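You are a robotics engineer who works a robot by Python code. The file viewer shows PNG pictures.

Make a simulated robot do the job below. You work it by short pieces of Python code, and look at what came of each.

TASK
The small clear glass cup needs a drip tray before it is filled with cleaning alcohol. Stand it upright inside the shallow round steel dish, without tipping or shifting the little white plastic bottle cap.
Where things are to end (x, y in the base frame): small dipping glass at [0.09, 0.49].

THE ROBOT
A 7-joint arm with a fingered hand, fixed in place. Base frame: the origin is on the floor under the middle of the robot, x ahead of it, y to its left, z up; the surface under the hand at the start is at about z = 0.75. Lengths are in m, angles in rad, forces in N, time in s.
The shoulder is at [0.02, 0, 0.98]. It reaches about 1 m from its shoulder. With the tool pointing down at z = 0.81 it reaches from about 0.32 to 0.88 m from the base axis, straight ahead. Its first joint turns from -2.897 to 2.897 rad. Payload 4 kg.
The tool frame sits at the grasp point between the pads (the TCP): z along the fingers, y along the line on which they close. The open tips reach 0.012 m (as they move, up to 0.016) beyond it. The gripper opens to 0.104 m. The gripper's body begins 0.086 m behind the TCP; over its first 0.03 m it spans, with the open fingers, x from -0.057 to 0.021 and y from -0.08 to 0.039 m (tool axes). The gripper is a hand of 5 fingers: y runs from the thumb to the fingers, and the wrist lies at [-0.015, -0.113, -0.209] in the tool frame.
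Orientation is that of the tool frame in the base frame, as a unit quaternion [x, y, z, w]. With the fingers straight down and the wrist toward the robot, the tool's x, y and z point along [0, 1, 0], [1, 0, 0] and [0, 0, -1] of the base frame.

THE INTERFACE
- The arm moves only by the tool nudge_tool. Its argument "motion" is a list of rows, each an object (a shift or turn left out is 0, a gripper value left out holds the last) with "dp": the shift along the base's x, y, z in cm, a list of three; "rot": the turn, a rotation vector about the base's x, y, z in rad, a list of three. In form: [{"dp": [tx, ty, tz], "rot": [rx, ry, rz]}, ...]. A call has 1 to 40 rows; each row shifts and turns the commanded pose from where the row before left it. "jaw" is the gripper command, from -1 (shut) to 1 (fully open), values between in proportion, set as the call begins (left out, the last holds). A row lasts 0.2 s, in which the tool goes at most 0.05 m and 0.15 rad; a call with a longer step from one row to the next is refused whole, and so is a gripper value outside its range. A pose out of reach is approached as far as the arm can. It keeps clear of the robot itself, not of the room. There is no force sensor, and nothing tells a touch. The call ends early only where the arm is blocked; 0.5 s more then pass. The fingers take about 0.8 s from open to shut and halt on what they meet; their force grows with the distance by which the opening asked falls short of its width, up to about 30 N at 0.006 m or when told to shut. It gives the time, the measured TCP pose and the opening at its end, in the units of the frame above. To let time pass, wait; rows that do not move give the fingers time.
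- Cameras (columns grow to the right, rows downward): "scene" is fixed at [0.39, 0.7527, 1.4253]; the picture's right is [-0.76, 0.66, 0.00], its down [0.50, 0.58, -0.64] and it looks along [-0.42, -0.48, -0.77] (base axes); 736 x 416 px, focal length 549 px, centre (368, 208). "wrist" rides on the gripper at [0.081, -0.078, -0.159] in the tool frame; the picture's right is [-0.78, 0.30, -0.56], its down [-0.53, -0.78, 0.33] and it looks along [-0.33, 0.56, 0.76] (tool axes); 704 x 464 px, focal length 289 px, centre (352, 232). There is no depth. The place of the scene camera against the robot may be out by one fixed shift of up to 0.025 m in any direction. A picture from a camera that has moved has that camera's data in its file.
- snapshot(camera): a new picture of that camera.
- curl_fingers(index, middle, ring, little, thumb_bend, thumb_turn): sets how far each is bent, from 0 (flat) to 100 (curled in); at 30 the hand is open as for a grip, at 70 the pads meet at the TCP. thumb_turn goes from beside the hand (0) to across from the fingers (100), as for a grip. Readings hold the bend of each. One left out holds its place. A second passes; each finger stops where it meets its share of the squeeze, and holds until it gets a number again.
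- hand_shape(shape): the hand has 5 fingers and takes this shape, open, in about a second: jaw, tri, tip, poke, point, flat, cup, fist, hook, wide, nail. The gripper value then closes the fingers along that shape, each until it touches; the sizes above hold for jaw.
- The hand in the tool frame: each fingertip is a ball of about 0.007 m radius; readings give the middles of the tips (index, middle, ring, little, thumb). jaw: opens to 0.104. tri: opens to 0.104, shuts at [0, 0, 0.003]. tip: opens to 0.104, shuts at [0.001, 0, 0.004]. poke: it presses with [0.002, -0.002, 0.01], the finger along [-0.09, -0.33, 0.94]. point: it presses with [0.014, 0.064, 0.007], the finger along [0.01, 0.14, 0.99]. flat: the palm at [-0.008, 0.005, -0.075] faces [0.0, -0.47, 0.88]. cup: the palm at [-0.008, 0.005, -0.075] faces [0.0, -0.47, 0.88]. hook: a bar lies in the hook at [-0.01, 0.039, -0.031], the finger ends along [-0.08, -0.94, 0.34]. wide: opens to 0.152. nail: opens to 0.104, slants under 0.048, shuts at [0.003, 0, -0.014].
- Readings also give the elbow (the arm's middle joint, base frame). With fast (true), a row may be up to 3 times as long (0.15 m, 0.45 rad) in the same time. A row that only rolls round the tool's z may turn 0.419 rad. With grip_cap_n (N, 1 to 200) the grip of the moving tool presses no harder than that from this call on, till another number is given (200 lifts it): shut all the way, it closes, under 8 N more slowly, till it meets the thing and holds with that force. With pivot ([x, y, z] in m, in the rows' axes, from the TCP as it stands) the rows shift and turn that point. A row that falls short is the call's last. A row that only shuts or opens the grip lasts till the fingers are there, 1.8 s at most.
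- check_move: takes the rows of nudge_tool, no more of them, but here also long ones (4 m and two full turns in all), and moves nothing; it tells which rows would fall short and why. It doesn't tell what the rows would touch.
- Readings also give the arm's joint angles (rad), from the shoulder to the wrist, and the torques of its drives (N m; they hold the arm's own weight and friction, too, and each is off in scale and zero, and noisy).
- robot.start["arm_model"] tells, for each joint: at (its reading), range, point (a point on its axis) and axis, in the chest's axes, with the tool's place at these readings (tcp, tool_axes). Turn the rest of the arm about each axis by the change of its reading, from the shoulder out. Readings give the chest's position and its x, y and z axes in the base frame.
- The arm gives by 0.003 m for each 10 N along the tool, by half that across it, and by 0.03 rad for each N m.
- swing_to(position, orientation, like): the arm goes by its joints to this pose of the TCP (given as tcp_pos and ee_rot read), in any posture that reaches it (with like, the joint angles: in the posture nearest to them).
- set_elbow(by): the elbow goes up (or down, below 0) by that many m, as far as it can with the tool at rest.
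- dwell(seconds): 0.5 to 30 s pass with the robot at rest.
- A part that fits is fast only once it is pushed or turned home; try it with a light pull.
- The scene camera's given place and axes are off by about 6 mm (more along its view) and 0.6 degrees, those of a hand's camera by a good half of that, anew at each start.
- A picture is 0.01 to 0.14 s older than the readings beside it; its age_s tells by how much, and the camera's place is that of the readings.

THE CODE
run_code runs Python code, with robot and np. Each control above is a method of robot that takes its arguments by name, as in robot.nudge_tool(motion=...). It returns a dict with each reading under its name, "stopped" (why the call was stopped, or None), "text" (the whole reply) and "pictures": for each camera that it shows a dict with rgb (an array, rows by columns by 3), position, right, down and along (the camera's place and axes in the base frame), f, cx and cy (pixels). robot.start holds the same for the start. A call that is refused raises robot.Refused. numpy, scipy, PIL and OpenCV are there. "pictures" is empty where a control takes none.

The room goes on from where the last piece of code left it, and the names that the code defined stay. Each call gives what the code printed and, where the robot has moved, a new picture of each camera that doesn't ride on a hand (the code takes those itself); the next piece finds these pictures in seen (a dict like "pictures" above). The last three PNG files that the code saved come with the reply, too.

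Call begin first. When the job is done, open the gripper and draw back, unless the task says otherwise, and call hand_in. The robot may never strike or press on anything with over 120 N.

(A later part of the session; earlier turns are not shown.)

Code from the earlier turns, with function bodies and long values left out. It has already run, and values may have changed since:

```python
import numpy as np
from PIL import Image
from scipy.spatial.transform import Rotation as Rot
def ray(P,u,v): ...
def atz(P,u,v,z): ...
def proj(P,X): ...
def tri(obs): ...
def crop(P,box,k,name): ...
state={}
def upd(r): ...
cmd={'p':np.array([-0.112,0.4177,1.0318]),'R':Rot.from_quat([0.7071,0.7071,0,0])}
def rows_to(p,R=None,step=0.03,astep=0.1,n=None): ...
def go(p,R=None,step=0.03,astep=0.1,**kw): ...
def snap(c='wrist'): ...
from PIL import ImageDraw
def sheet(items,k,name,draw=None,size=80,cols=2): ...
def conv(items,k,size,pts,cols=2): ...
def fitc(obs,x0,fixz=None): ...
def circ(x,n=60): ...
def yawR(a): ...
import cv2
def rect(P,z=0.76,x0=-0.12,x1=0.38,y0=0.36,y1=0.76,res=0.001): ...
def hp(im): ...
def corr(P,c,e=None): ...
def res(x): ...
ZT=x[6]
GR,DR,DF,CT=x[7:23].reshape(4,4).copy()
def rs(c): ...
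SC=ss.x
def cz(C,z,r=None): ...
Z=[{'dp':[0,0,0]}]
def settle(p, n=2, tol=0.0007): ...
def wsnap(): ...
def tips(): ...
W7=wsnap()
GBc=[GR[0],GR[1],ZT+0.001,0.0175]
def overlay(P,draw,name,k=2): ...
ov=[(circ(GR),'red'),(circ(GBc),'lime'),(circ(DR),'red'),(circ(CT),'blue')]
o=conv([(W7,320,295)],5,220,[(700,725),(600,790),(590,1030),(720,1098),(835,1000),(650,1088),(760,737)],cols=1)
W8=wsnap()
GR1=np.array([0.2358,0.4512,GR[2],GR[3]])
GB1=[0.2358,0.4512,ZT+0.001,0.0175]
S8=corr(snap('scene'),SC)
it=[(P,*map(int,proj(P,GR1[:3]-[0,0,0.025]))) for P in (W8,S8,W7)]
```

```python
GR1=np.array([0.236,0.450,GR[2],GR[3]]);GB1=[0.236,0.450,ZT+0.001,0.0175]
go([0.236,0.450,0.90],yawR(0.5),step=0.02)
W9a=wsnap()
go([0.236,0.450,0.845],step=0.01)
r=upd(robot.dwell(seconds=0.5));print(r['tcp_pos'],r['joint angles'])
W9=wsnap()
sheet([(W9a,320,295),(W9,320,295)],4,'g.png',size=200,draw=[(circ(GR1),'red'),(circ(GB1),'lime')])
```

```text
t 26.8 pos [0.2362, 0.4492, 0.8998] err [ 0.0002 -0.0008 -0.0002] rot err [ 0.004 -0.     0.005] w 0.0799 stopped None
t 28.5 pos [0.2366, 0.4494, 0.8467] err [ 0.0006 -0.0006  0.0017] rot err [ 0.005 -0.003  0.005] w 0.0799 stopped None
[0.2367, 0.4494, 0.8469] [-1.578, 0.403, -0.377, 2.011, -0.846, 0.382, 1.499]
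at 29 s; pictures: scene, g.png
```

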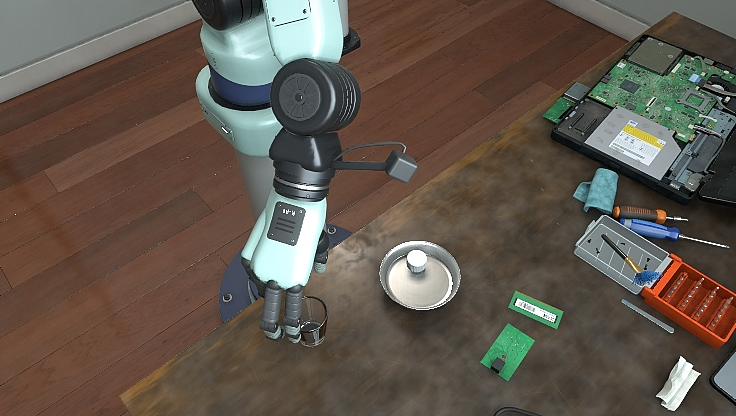

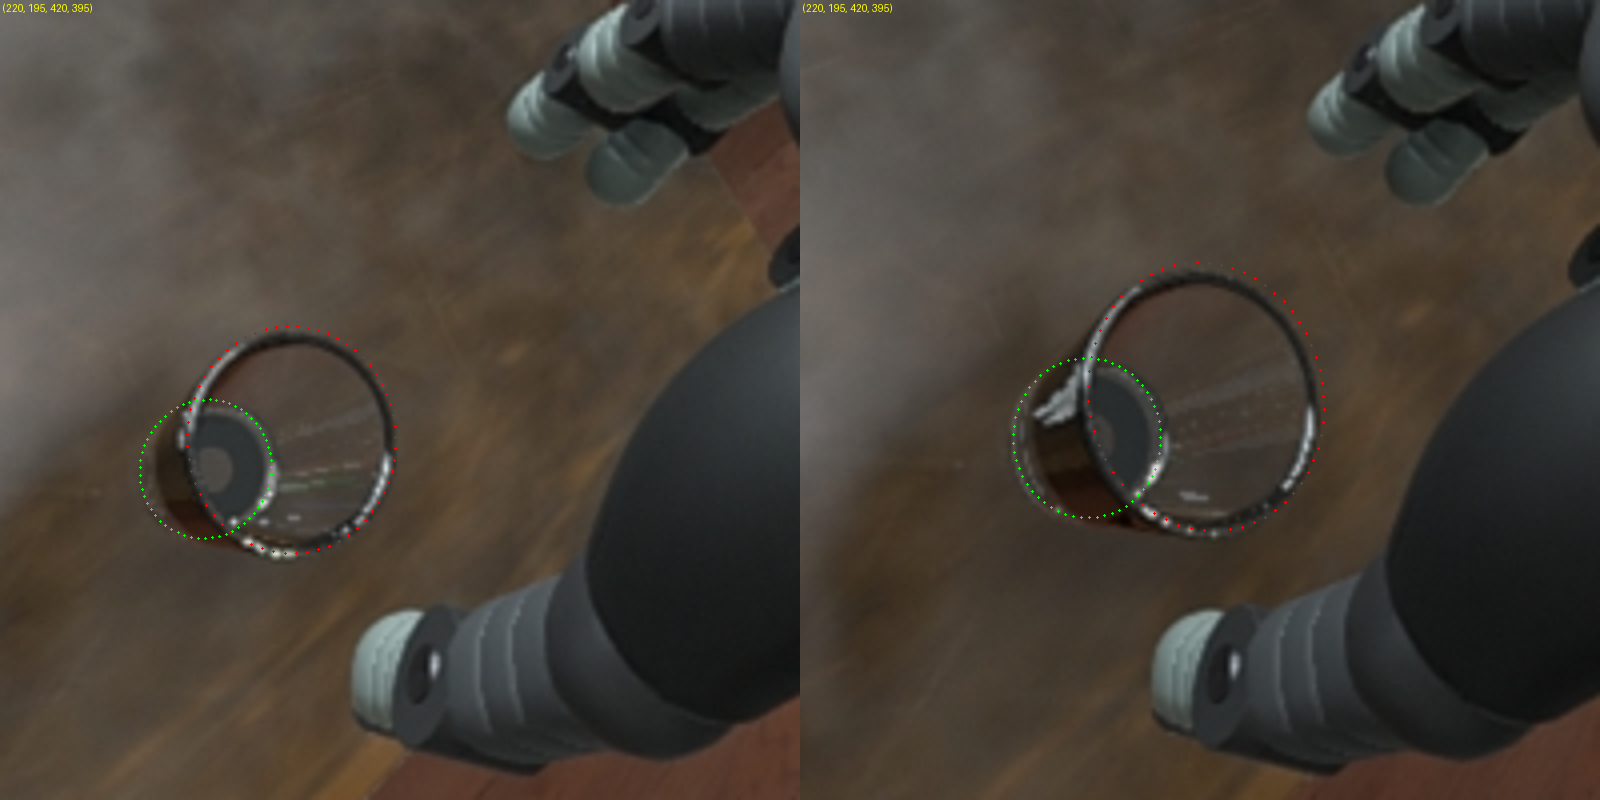

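```python
GR1[:2]=[0.235,0.4495];GB1[:2]=[0.235,0.4495]
go([0.2345,0.450,0.80],step=0.006)
r=upd(robot.dwell(seconds=0.5));print(r['tcp_pos'],r['fingertips'])
W10=wsnap();S10=corr(snap('scene'),SC)
dr=[(circ(GR1),'red'),(circ(GB1),'lime'),(tips(),'yellow')]
sheet([(W10,330,295)],5,'g.png',size=220,cols=1,draw=dr)
sheet([(S10,305,320)],8,'s.png',size=120,cols=1,draw=dr)
```

```text
t 30.9 pos [0.2359, 0.4489, 0.8017] err [ 0.0014 -0.0011  0.0017] rot err [ 0.005 -0.003  0.005] w 0.0799 stopped None
[0.2358, 0.4489, 0.8018] [[0.009, 0.0468, 0.0041], [-0.0096, 0.0479, 0.0038], [-0.025, -0.0068, -0.0549], [-0.0357, -0.0081, -0.0621], [0.0003, -0.0483, 0.0025]]
at 31 s; pictures: scene, g.png, s.png
```

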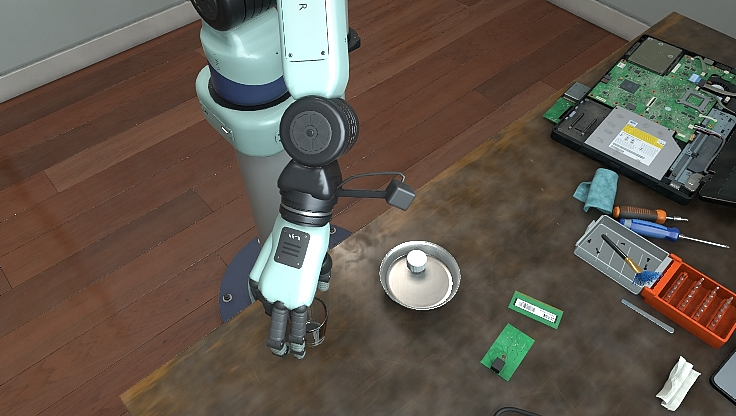

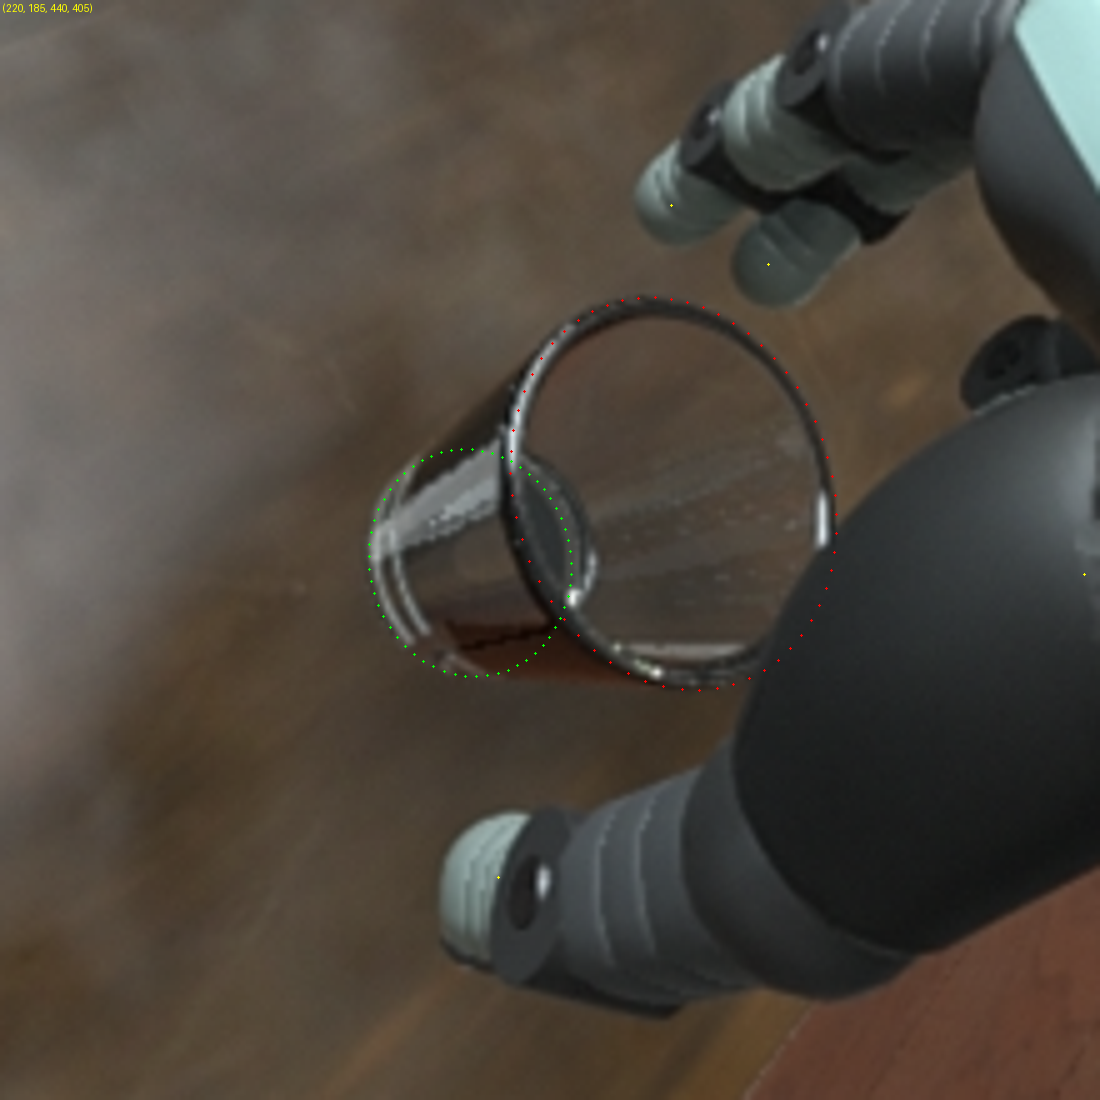

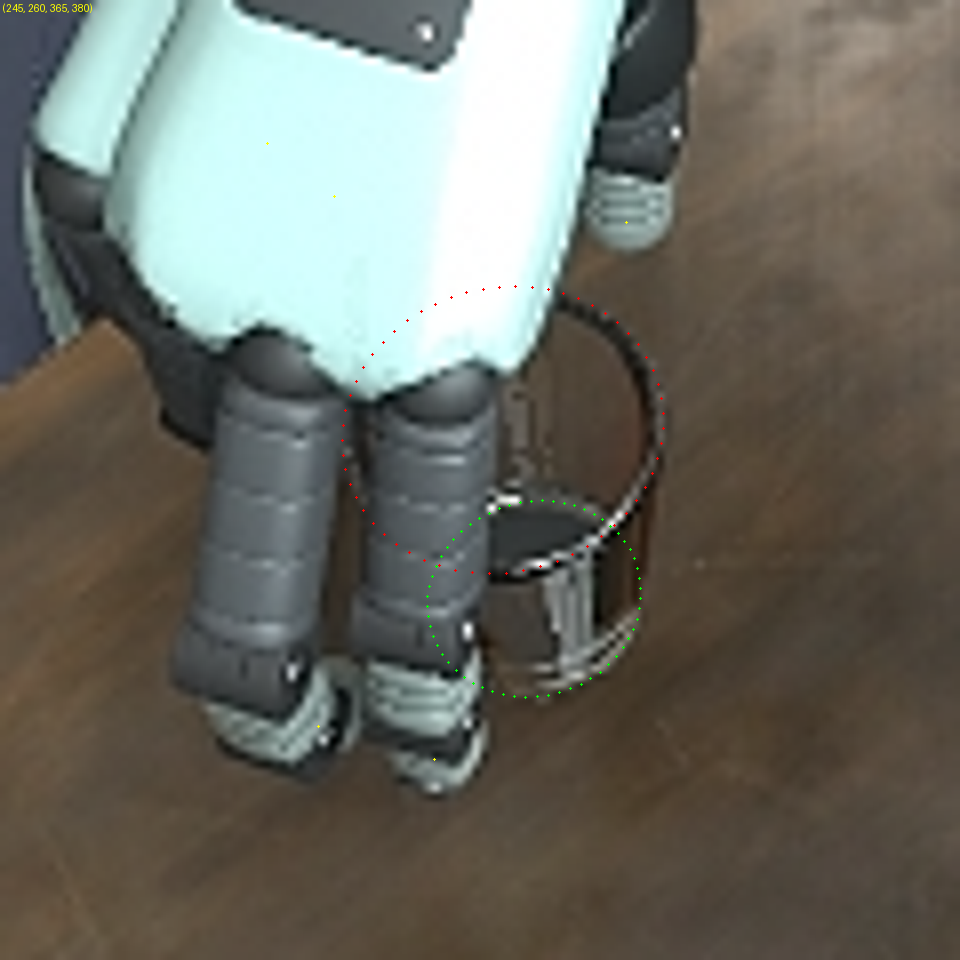

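```python
go(cmd['p']+[-0.0005,0.0008,-0.001],jaw=0.15)
r=upd(robot.nudge_tool(motion=Z*3))
r=upd(robot.nudge_tool(motion=Z,jaw=-1,grip_cap_n=7));print(r['grip_width'])
r=upd(robot.dwell(seconds=1.0));print(r['text'])
W11=wsnap();S11=corr(snap('scene'),SC)
dr=[(circ(GR1),'red'),(circ(GB1),'lime'),(tips(),'yellow')]
sheet([(W11,330,295)],5,'g.png',size=220,cols=1,draw=dr)
sheet([(S11,305,320)],8,'s.png',size=120,cols=1,draw=dr)
```

```text
t 32.2 pos [0.235, 0.4505, 0.8008] err [ 0.001  -0.0003  0.0018] rot err [ 0.005 -0.003  0.005] w 0.0615 stopped None
0.0398
clock: 35.3
tcp_pos: [0.235, 0.4505, 0.8006]
ee_rot: [0.508, 0.861, 0.003, 0.0]
grip_width: 0.0389
shape: tri
bend: [55.0, 55.0, 100.0, 100.0, 54.0, 100.0]
fingertips: [[0.0088, 0.0257, 0.004], [-0.009, 0.0262, 0.0033], [-0.0235, -0.0072, -0.0638], [-0.0359, -0.0068, -0.0685], [0.0, -0.0295, 0.0034]]
joint angles: [-1.665, 0.531, -0.48, 2.03, -0.939, 0.26, 1.669]
joint torques: [-1.22, -15.41, -3.41, -6.39, -0.34, 0.01, 0.02]
elbow: [0.0008, 0.1893, 1.3083]
chest position: [-0.0008, -0.0001, 0.9812]
chest axes: [[1.0, 0.0, 0.0], [0.0, 1.0, 0.0], [0.0, 0.0, 1.0]]
at 35 s; pictures: scene, g.png, s.png
```

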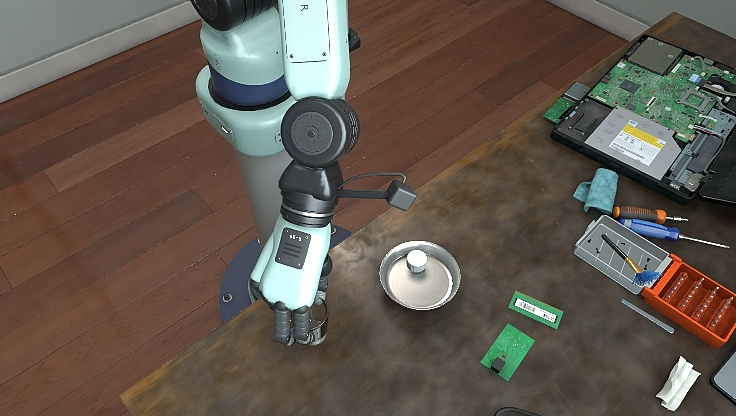

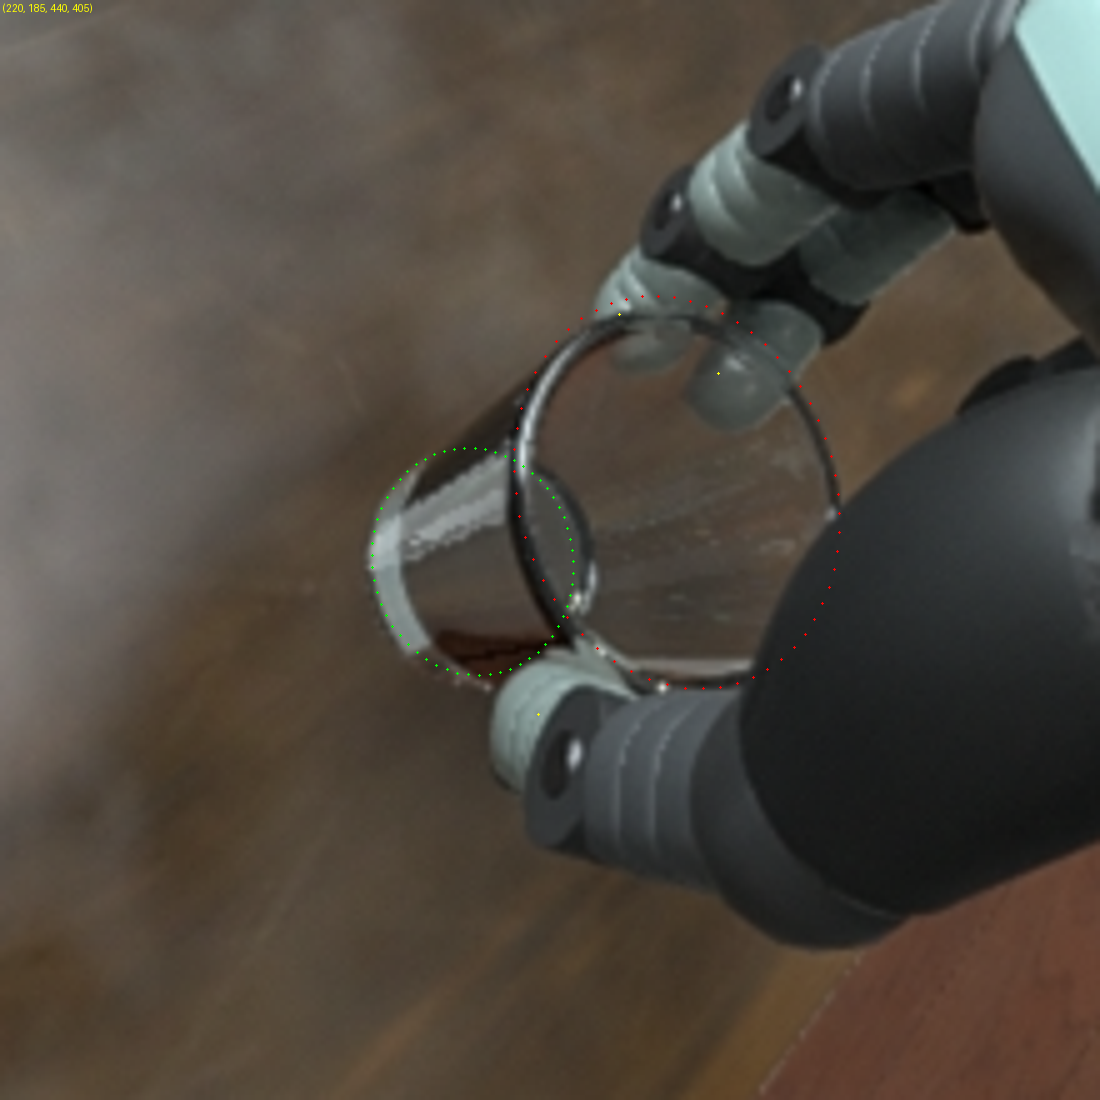

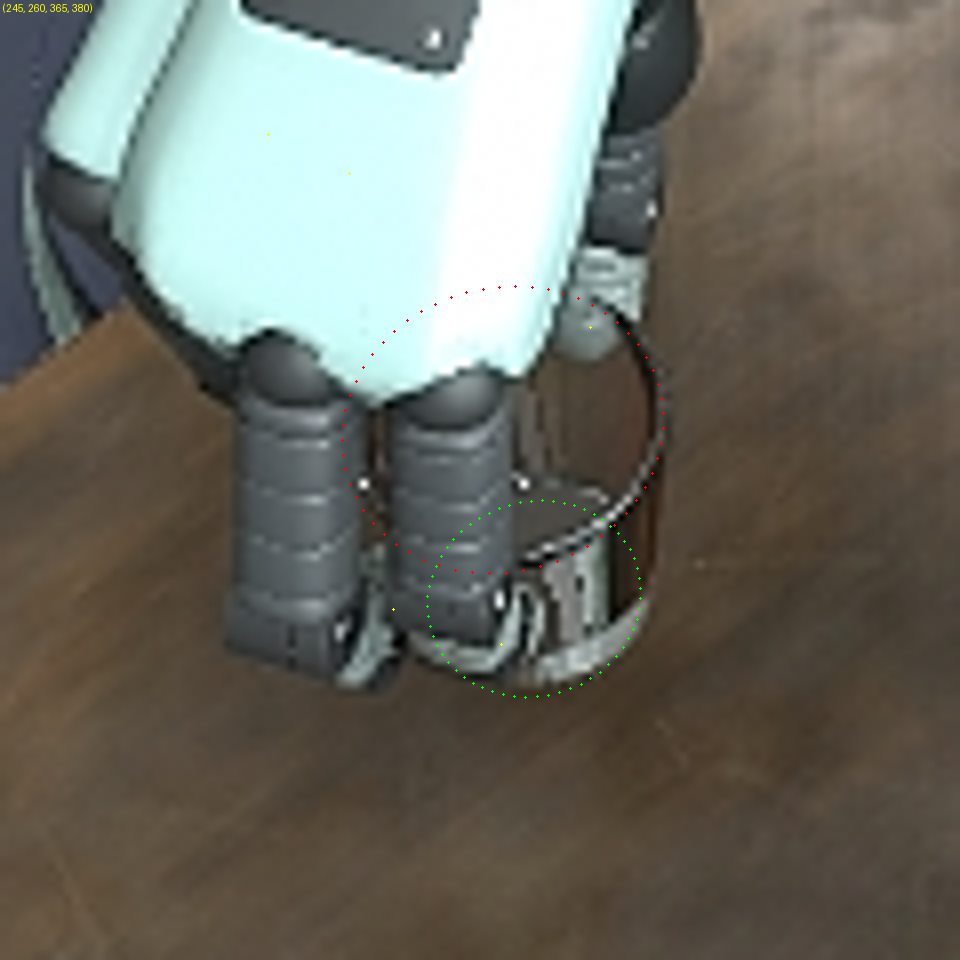

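```python
Pg=state['p'].copy();Rg=Rot.from_quat(state['q'])
go(cmd['p']+[0,0,0.015],step=0.003)
go(cmd['p']+[0,0,0.055],step=0.008)
r=upd(robot.dwell(seconds=1.0));print(r['tcp_pos'],r['grip_width'],r['fingertips'])
W12=wsnap();S12=corr(snap('scene'),SC)
def held(pts):
    return state['p']+(Rot.from_quat(state['q'])*Rg.inv()).apply(np.array(pts)-Pg)
GRh=GR1+[-0.0015,-0.0012,0,0];GBh=np.array(GB1)+[-0.0015,-0.0012,0,0]
dr=[(held(circ(GRh)),'red'),(held(circ(GBh)),'lime'),(tips(),'yellow')]
sheet([(W12,330,295)],5,'g.png',size=220,cols=1,draw=dr)
sheet([(S12,300,305)],8,'s.png',size=120,cols=1,draw=dr)
```

```text
t 37.0 pos [0.2351, 0.4511, 0.8156] err [0.0011 0.0003 0.0016] rot err [ 0.005 -0.003  0.003] w 0.0389 stopped None
t 38.8 pos [0.2348, 0.4511, 0.8687] err [ 0.0008  0.0003 -0.0003] rot err [ 0.005 -0.003  0.005] w 0.0389 stopped None
[0.2347, 0.4512, 0.8692] 0.0389 [[0.0088, 0.0257, 0.004], [-0.009, 0.0262, 0.0033], [-0.0254, -0.0038, -0.0661], [-0.0371, -0.0062, -0.0701], [0.0, -0.0295, 0.0034]]
at 40 s; pictures: scene, g.png, s.png
```

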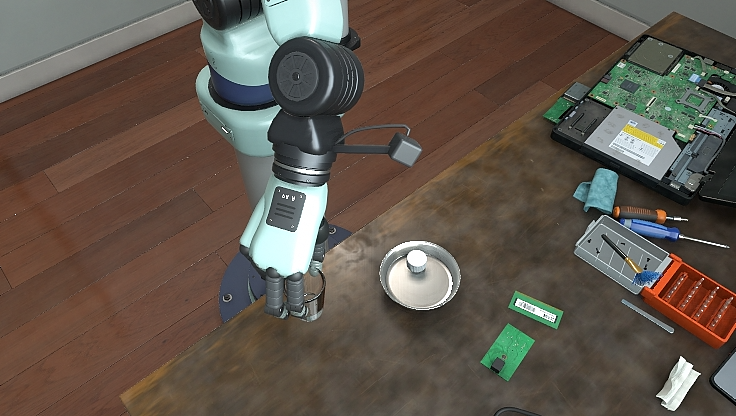

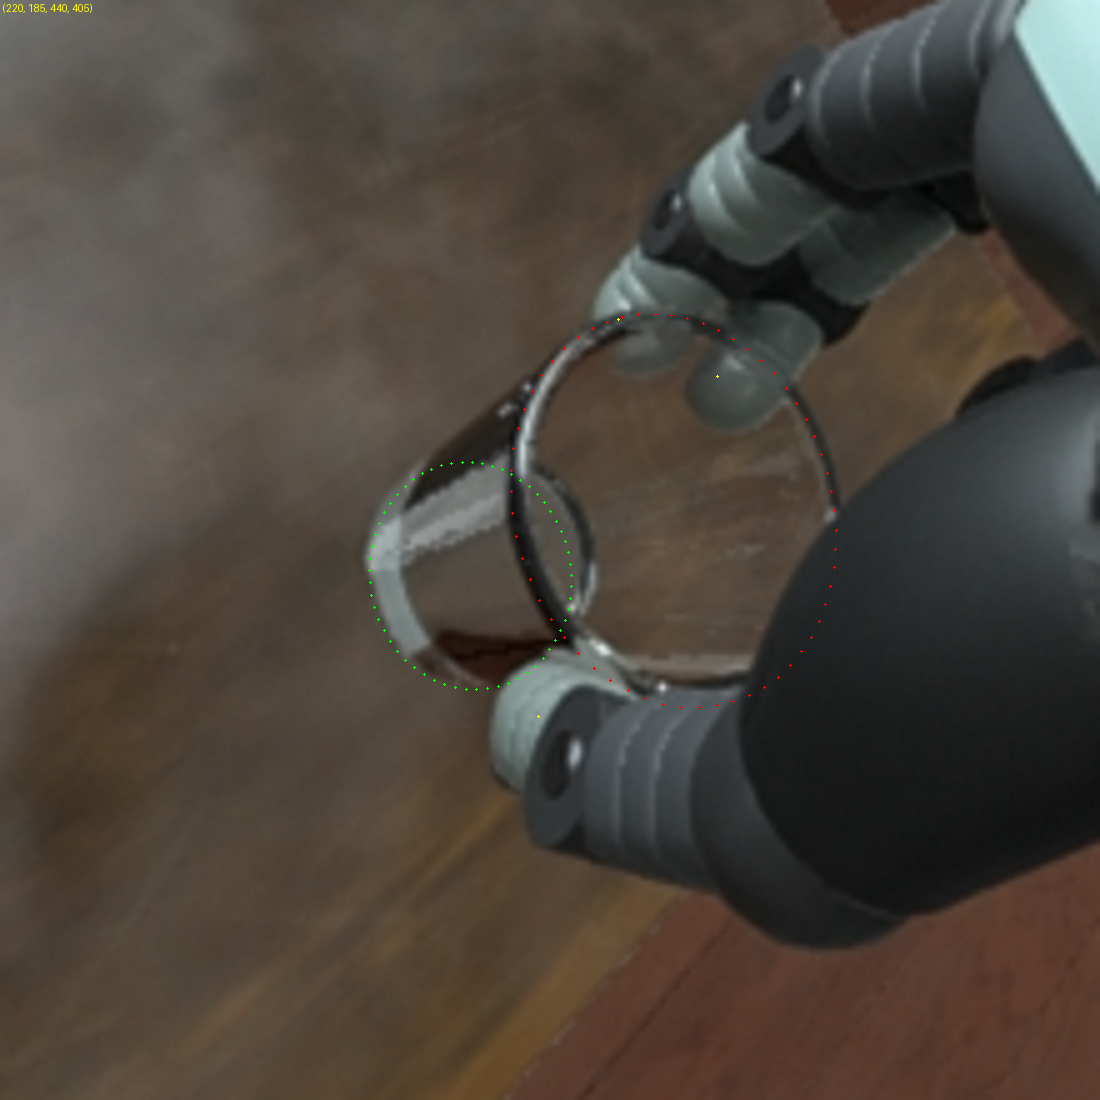

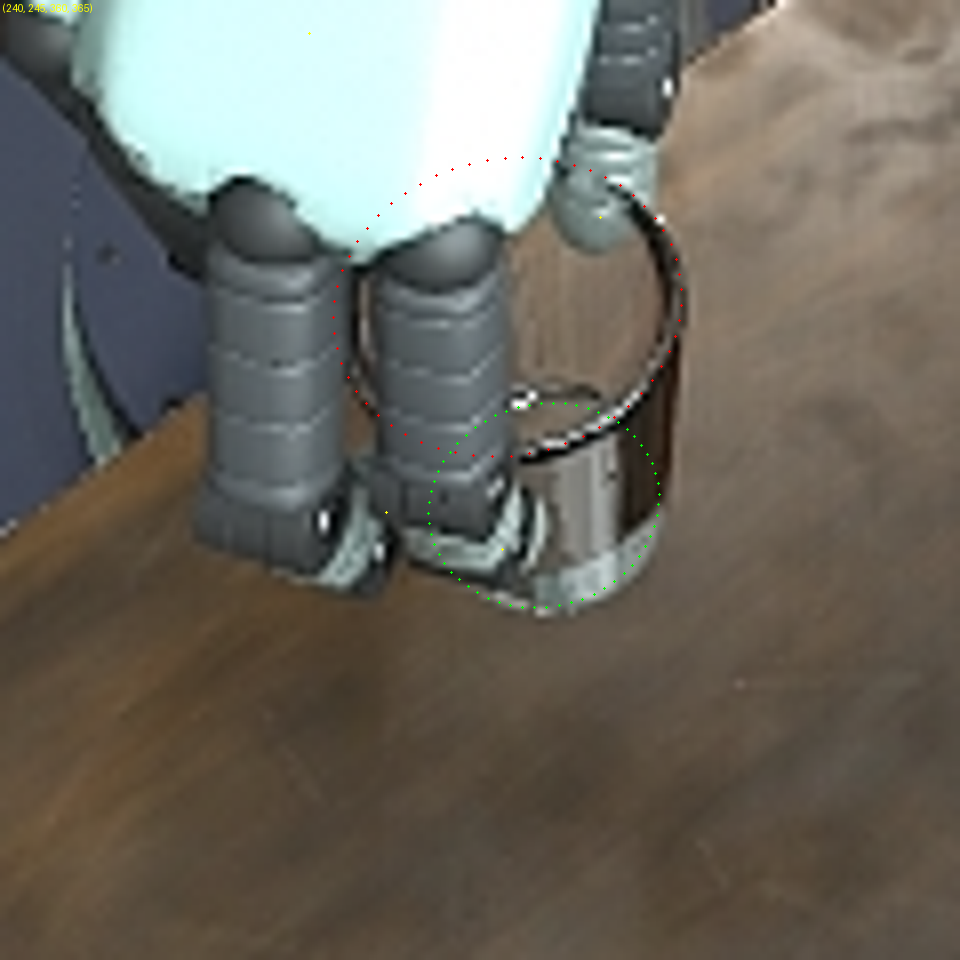

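```python
TGT=np.array([0.091,0.494])
Rp=yawR(0.95)
off=(Rp*Rg.inv()).apply(np.array([GBh[0],GBh[1],ZT])-Pg);print(off)
go([TGT[0]-off[0],TGT[1]-off[1],0.869],Rp,step=0.01,astep=0.04)
r=upd(robot.dwell(seconds=0.7));print(r['tcp_pos'],r['grip_width'],r['joint angles'])
def look():
    global Wn,Sn
    Wn=wsnap();Sn=corr(snap('scene'),SC)
    b=held([[GBh[0],GBh[1],ZT]])[0];print('glass base',b,'to cap',np.linalg.norm(b[:2]-CT[:2]),'to dish centre',np.linalg.norm(b[:2]-DR[:2]))
    dr=[(held(circ(GRh)),'red'),(held(circ(GBh)),'lime'),(circ(DR),'red'),(circ(CT),'blue'),(circ([b[0],b[1],0.767,0.0175]),'magenta')]
    sheet([(Wn,315,315)],5,'g.png',size=220,cols=1,draw=dr)
    sheet([(Sn,418,262)],8,'s.png',size=120,cols=1,draw=dr)
look()
```

```text
[-0.0004 -0.0029 -0.0457]
t 43.4 pos [0.0907, 0.4978, 0.87] err [-0.0007  0.0009  0.001 ] rot err [0.    0.    0.003] w 0.0393 stopped None
[0.0909, 0.4978, 0.87] 0.0393 [-1.682, 0.326, -0.178, 2.007, -0.853, 0.375, 1.316]
glass base [0.0905 0.4949 0.8243] to cap 0.04075401926660643 to dish centre 0.016194537972617332
at 44 s; pictures: scene, g.png, s.png
```

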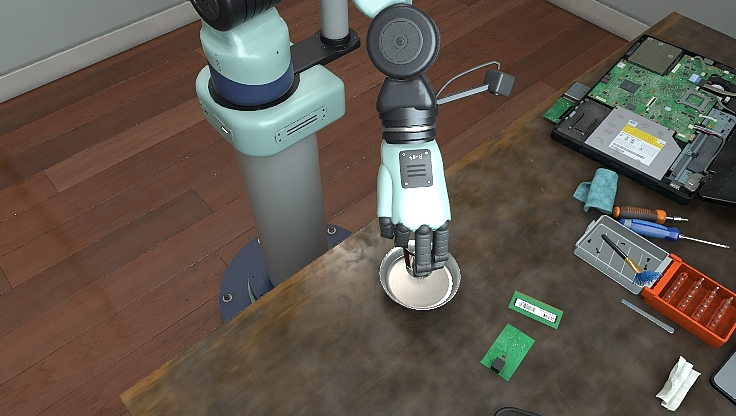

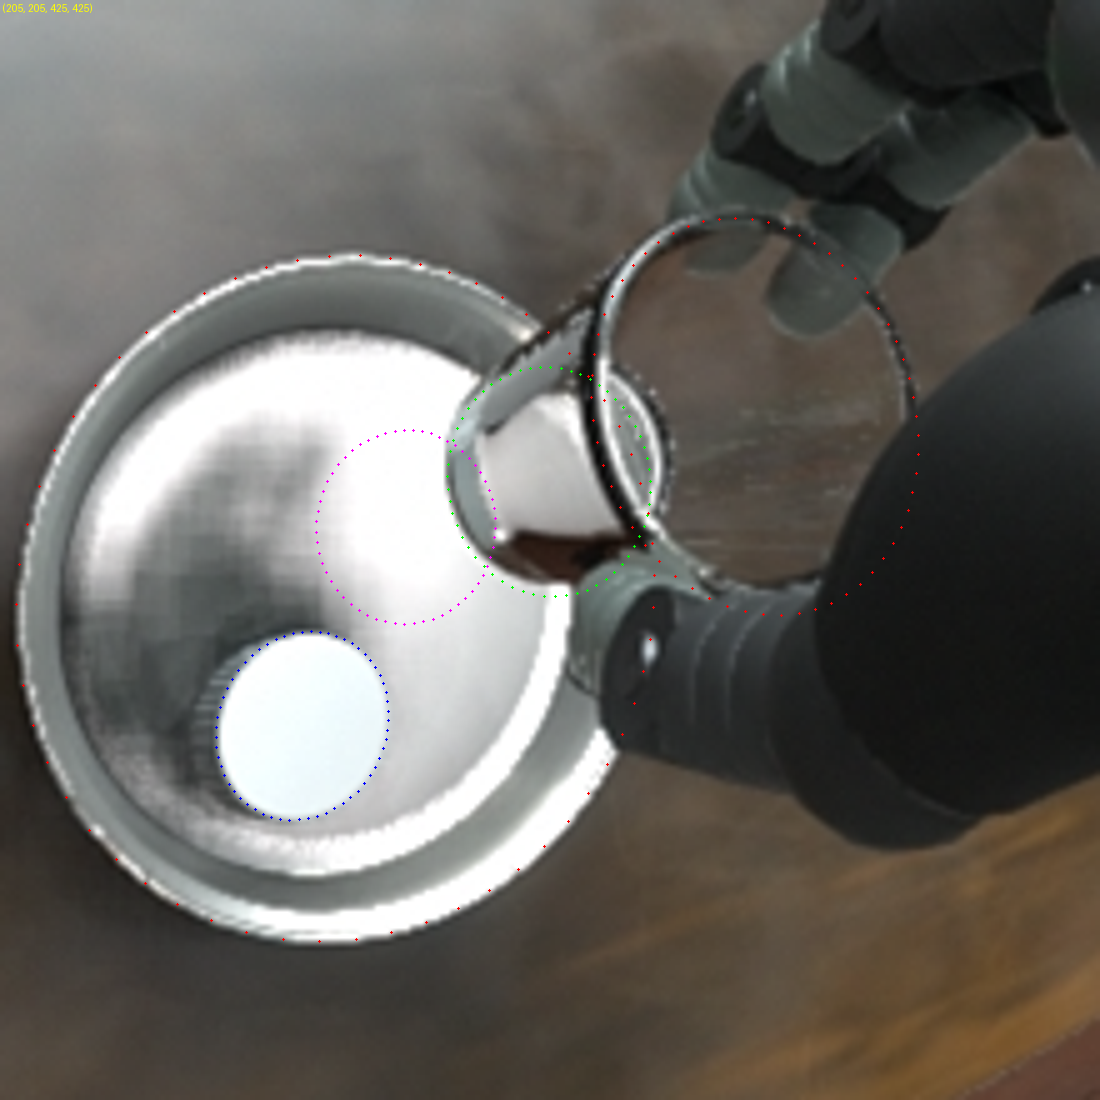

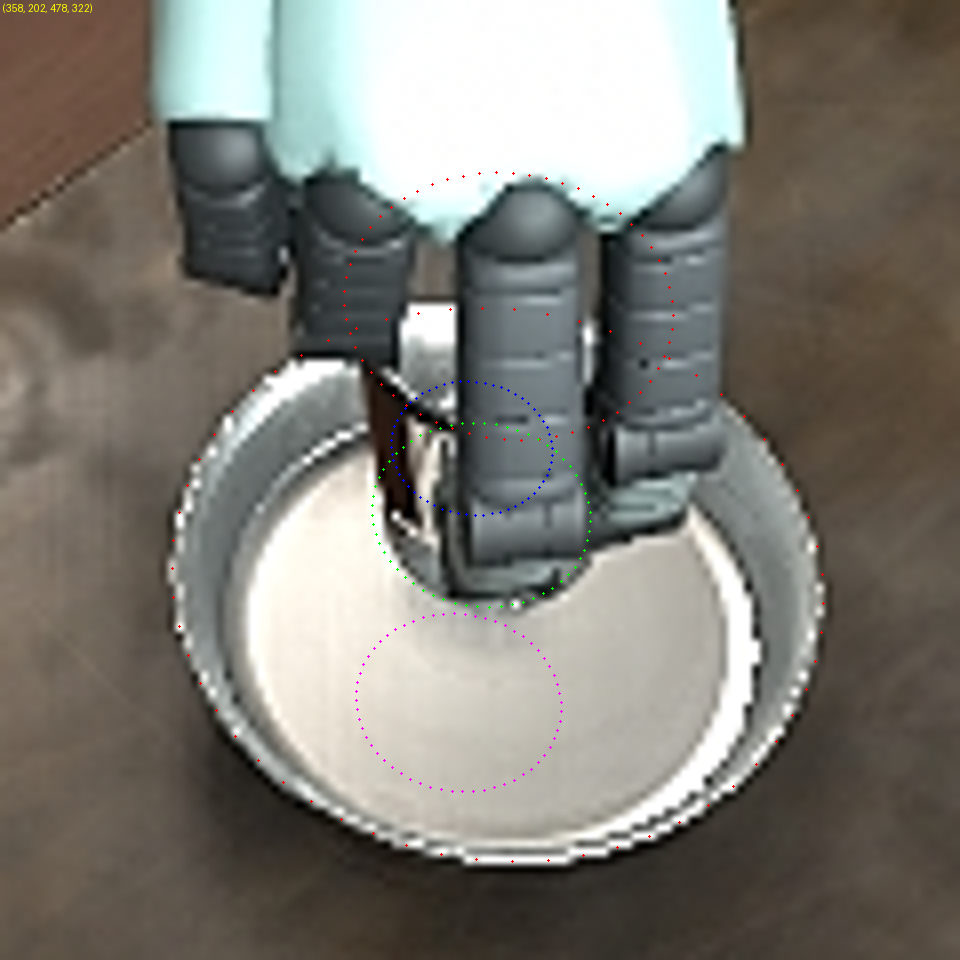

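```python
go(cmd['p']+[0,-0.0008,-0.033],step=0.005)
r=upd(robot.dwell(seconds=0.5));print(r['tcp_pos'],r['grip_width'],r['joint torques'])
look()
```

```text
t 45.8 pos [0.0921, 0.4959, 0.8379] err [ 0.0007 -0.0002  0.0019] rot err [0.    0.    0.003] w 0.0393 stopped None
[0.0922, 0.4959, 0.8377] 0.0393 [-1.32, -13.91, -2.22, -7.43, -0.41, -0.2, 0.01]
glass base [0.0918 0.493  0.792 ] to cap 0.04043676373748992 to dish centre 0.016678318157959022
at 46 s; pictures: scene, g.png, s.png
```

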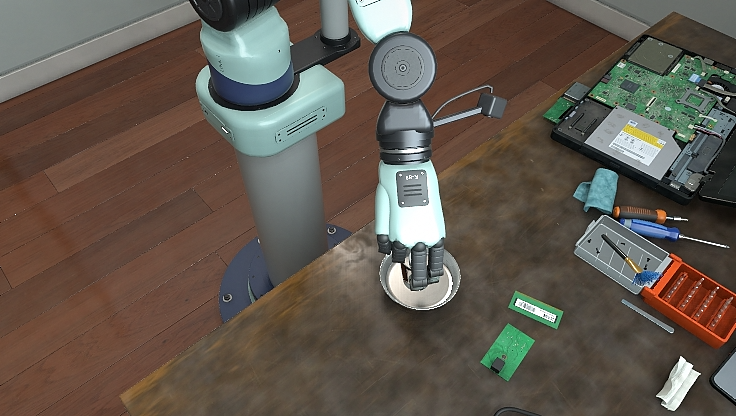

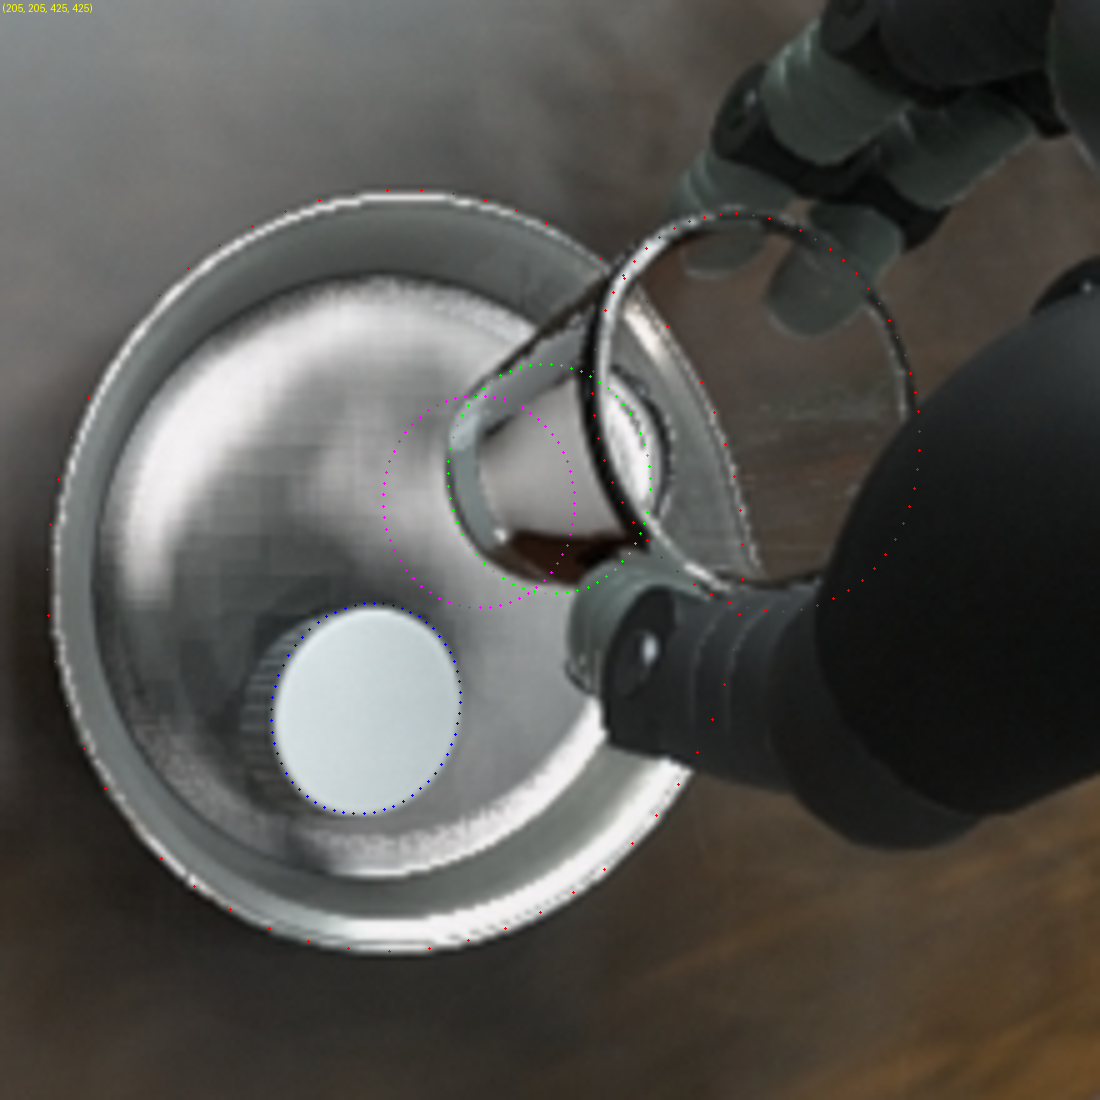

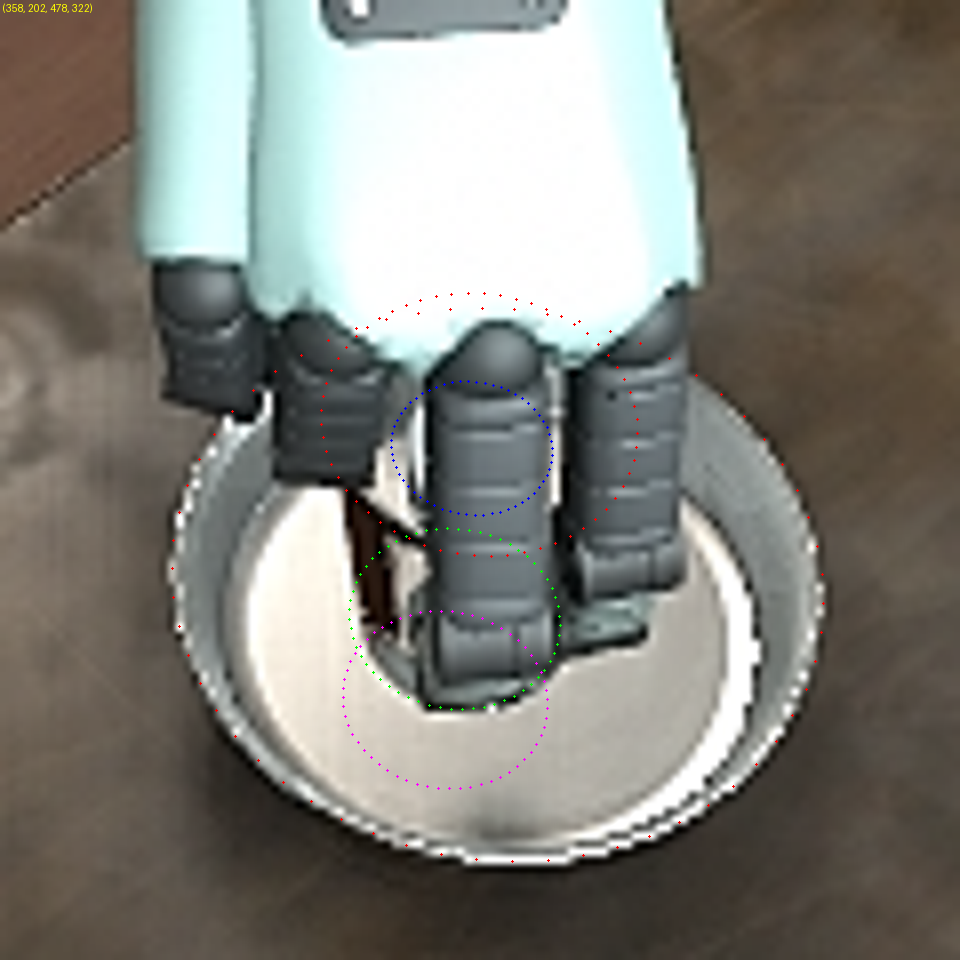

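```python
go(cmd['p']+[-0.0008,0.0003,-0.020],step=0.003)
r=upd(robot.dwell(seconds=0.5));print(r['tcp_pos'],r['grip_width'],r['joint torques'])
look();Wref=Wn
```

```text
t 48.2 pos [0.0915, 0.497, 0.8158] err [ 0.0009  0.0006 -0.0002] rot err [ 0.     0.    -0.001] w 0.0393 stopped None
[0.0914, 0.4971, 0.8159] 0.0395 [-1.1, -14.88, -2.48, -6.59, -0.34, -0.1, 0.0]
glass base [0.091  0.4942 0.7702] to cap 0.04062956398610398 to dish centre 0.01634502895244101
at 49 s; pictures: scene, g.png, s.png
```

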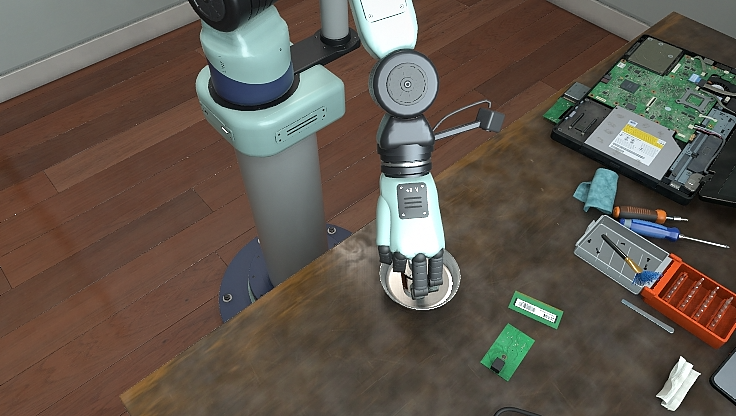

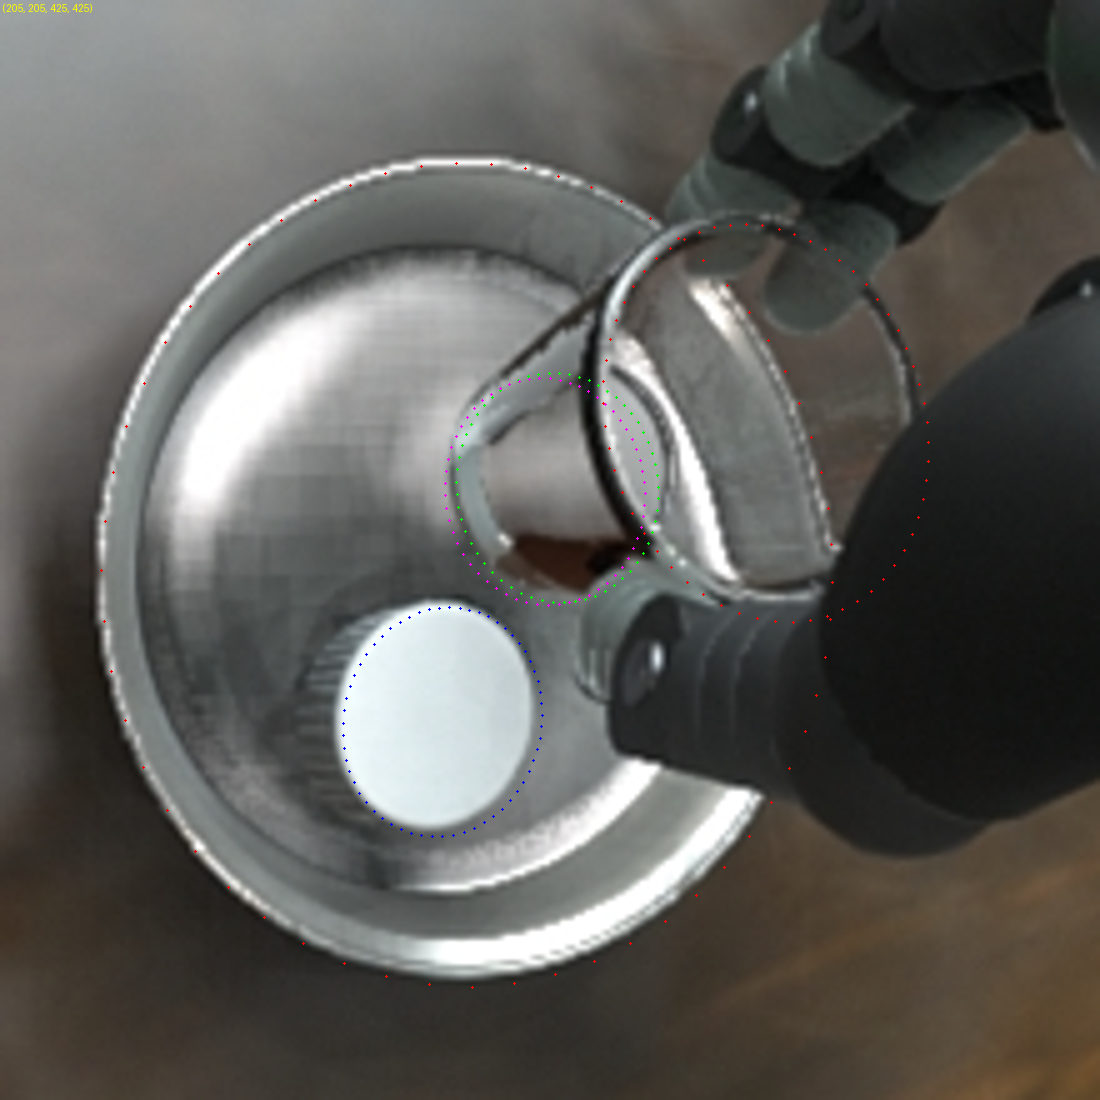

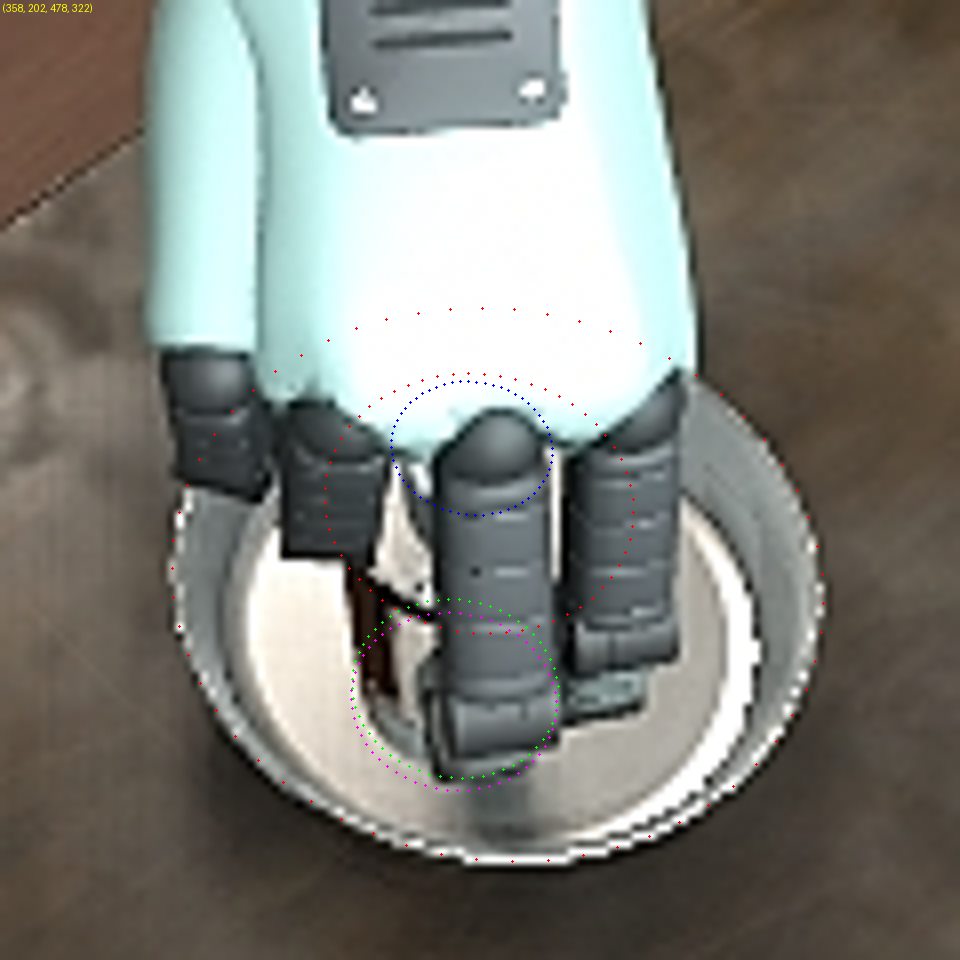

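```python
def shift(A,B,box,m=5):
    a=cv2.cvtColor(A['rgb'],cv2.COLOR_RGB2GRAY).astype(np.float32);b=cv2.cvtColor(B['rgb'],cv2.COLOR_RGB2GRAY).astype(np.float32)
    x0,y0,x1,y1=box
    C=cv2.matchTemplate(b[y0-m:y1+m,x0-m:x1+m],a[y0:y1,x0:x1],cv2.TM_CCOEFF_NORMED)
    iy,ix=np.unravel_index(C.argmax(),C.shape);iy=np.clip(iy,1,2*m-1);ix=np.clip(ix,1,2*m-1)
    sx=0.5*(C[iy,ix-1]-C[iy,ix+1])/(C[iy,ix-1]-2*C[iy,ix]+C[iy,ix+1]);sy=0.5*(C[iy-1,ix]-C[iy+1,ix])/(C[iy-1,ix]-2*C[iy,ix]+C[iy+1,ix])
    return np.round([ix-m+sx,iy-m+sy],2)
def rep(W):
    print('  glass',shift(Wref,W,(305,290,336,320)),'cap',shift(Wref,W,(268,322,315,374)),'finger',shift(Wref,W,(345,215,385,245)),'thumb',shift(Wref,W,(325,325,350,352)))
print(state['r']['fingertips'])
seq=[Wref]
for i in range(2):
    go(cmd['p']+[0,0,-0.0015]);r=upd(robot.dwell(seconds=0.5));print(r['tcp_pos'],r['joint torques'],[r['fingertips'][k] for k in (0,1,4)])
    W=wsnap();rep(W);seq.append(W)
look()
```

```text
[[0.009, 0.0248, 0.0041], [-0.0079, 0.0259, 0.0034], [-0.0254, -0.0038, -0.0661], [-0.0371, -0.0062, -0.0701], [-0.0009, -0.0307, 0.0028]]
t 49.3 pos [0.0914, 0.4966, 0.8151] err [0.0008 0.0002 0.0006] rot err [ 0.002 -0.001  0.003] w 0.0389 stopped None
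[0.0915, 0.4966, 0.8151] [-1.15, -14.98, -2.74, -6.75, -0.38, -0.08, -0.02] [[0.009, 0.0248, 0.0041], [-0.0079, 0.0259, 0.0034], [-0.0004, -0.0301, 0.0026]]
  glass [-0.92 -0.88] cap [ 0.76 -0.04] finger [-0.02 -0.08] thumb [-1.29 -1.19]
t 50.2 pos [0.0905, 0.4967, 0.8135] err [-0.0001  0.0003  0.0005] rot err [ 0.001 -0.003  0.001] w 0.0389 stopped None
[0.0907, 0.4966, 0.8135] [-1.37, -13.95, -3.03, -6.41, -0.38, -0.13, 0.08] [[0.0091, 0.0262, 0.0039], [-0.0079, 0.0259, 0.0034], [0.0009, -0.0306, 0.0031]]
  glass [-0.99 -0.99] cap [ 1.41 -0.14] finger [ 0.1 -0.1] thumb [-1.83 -1.23]
glass base [0.0904 0.4938 0.7678] to cap 0.03998018883339893 to dish centre 0.015693679007064486
at 51 s; pictures: scene, g.png, s.png
```

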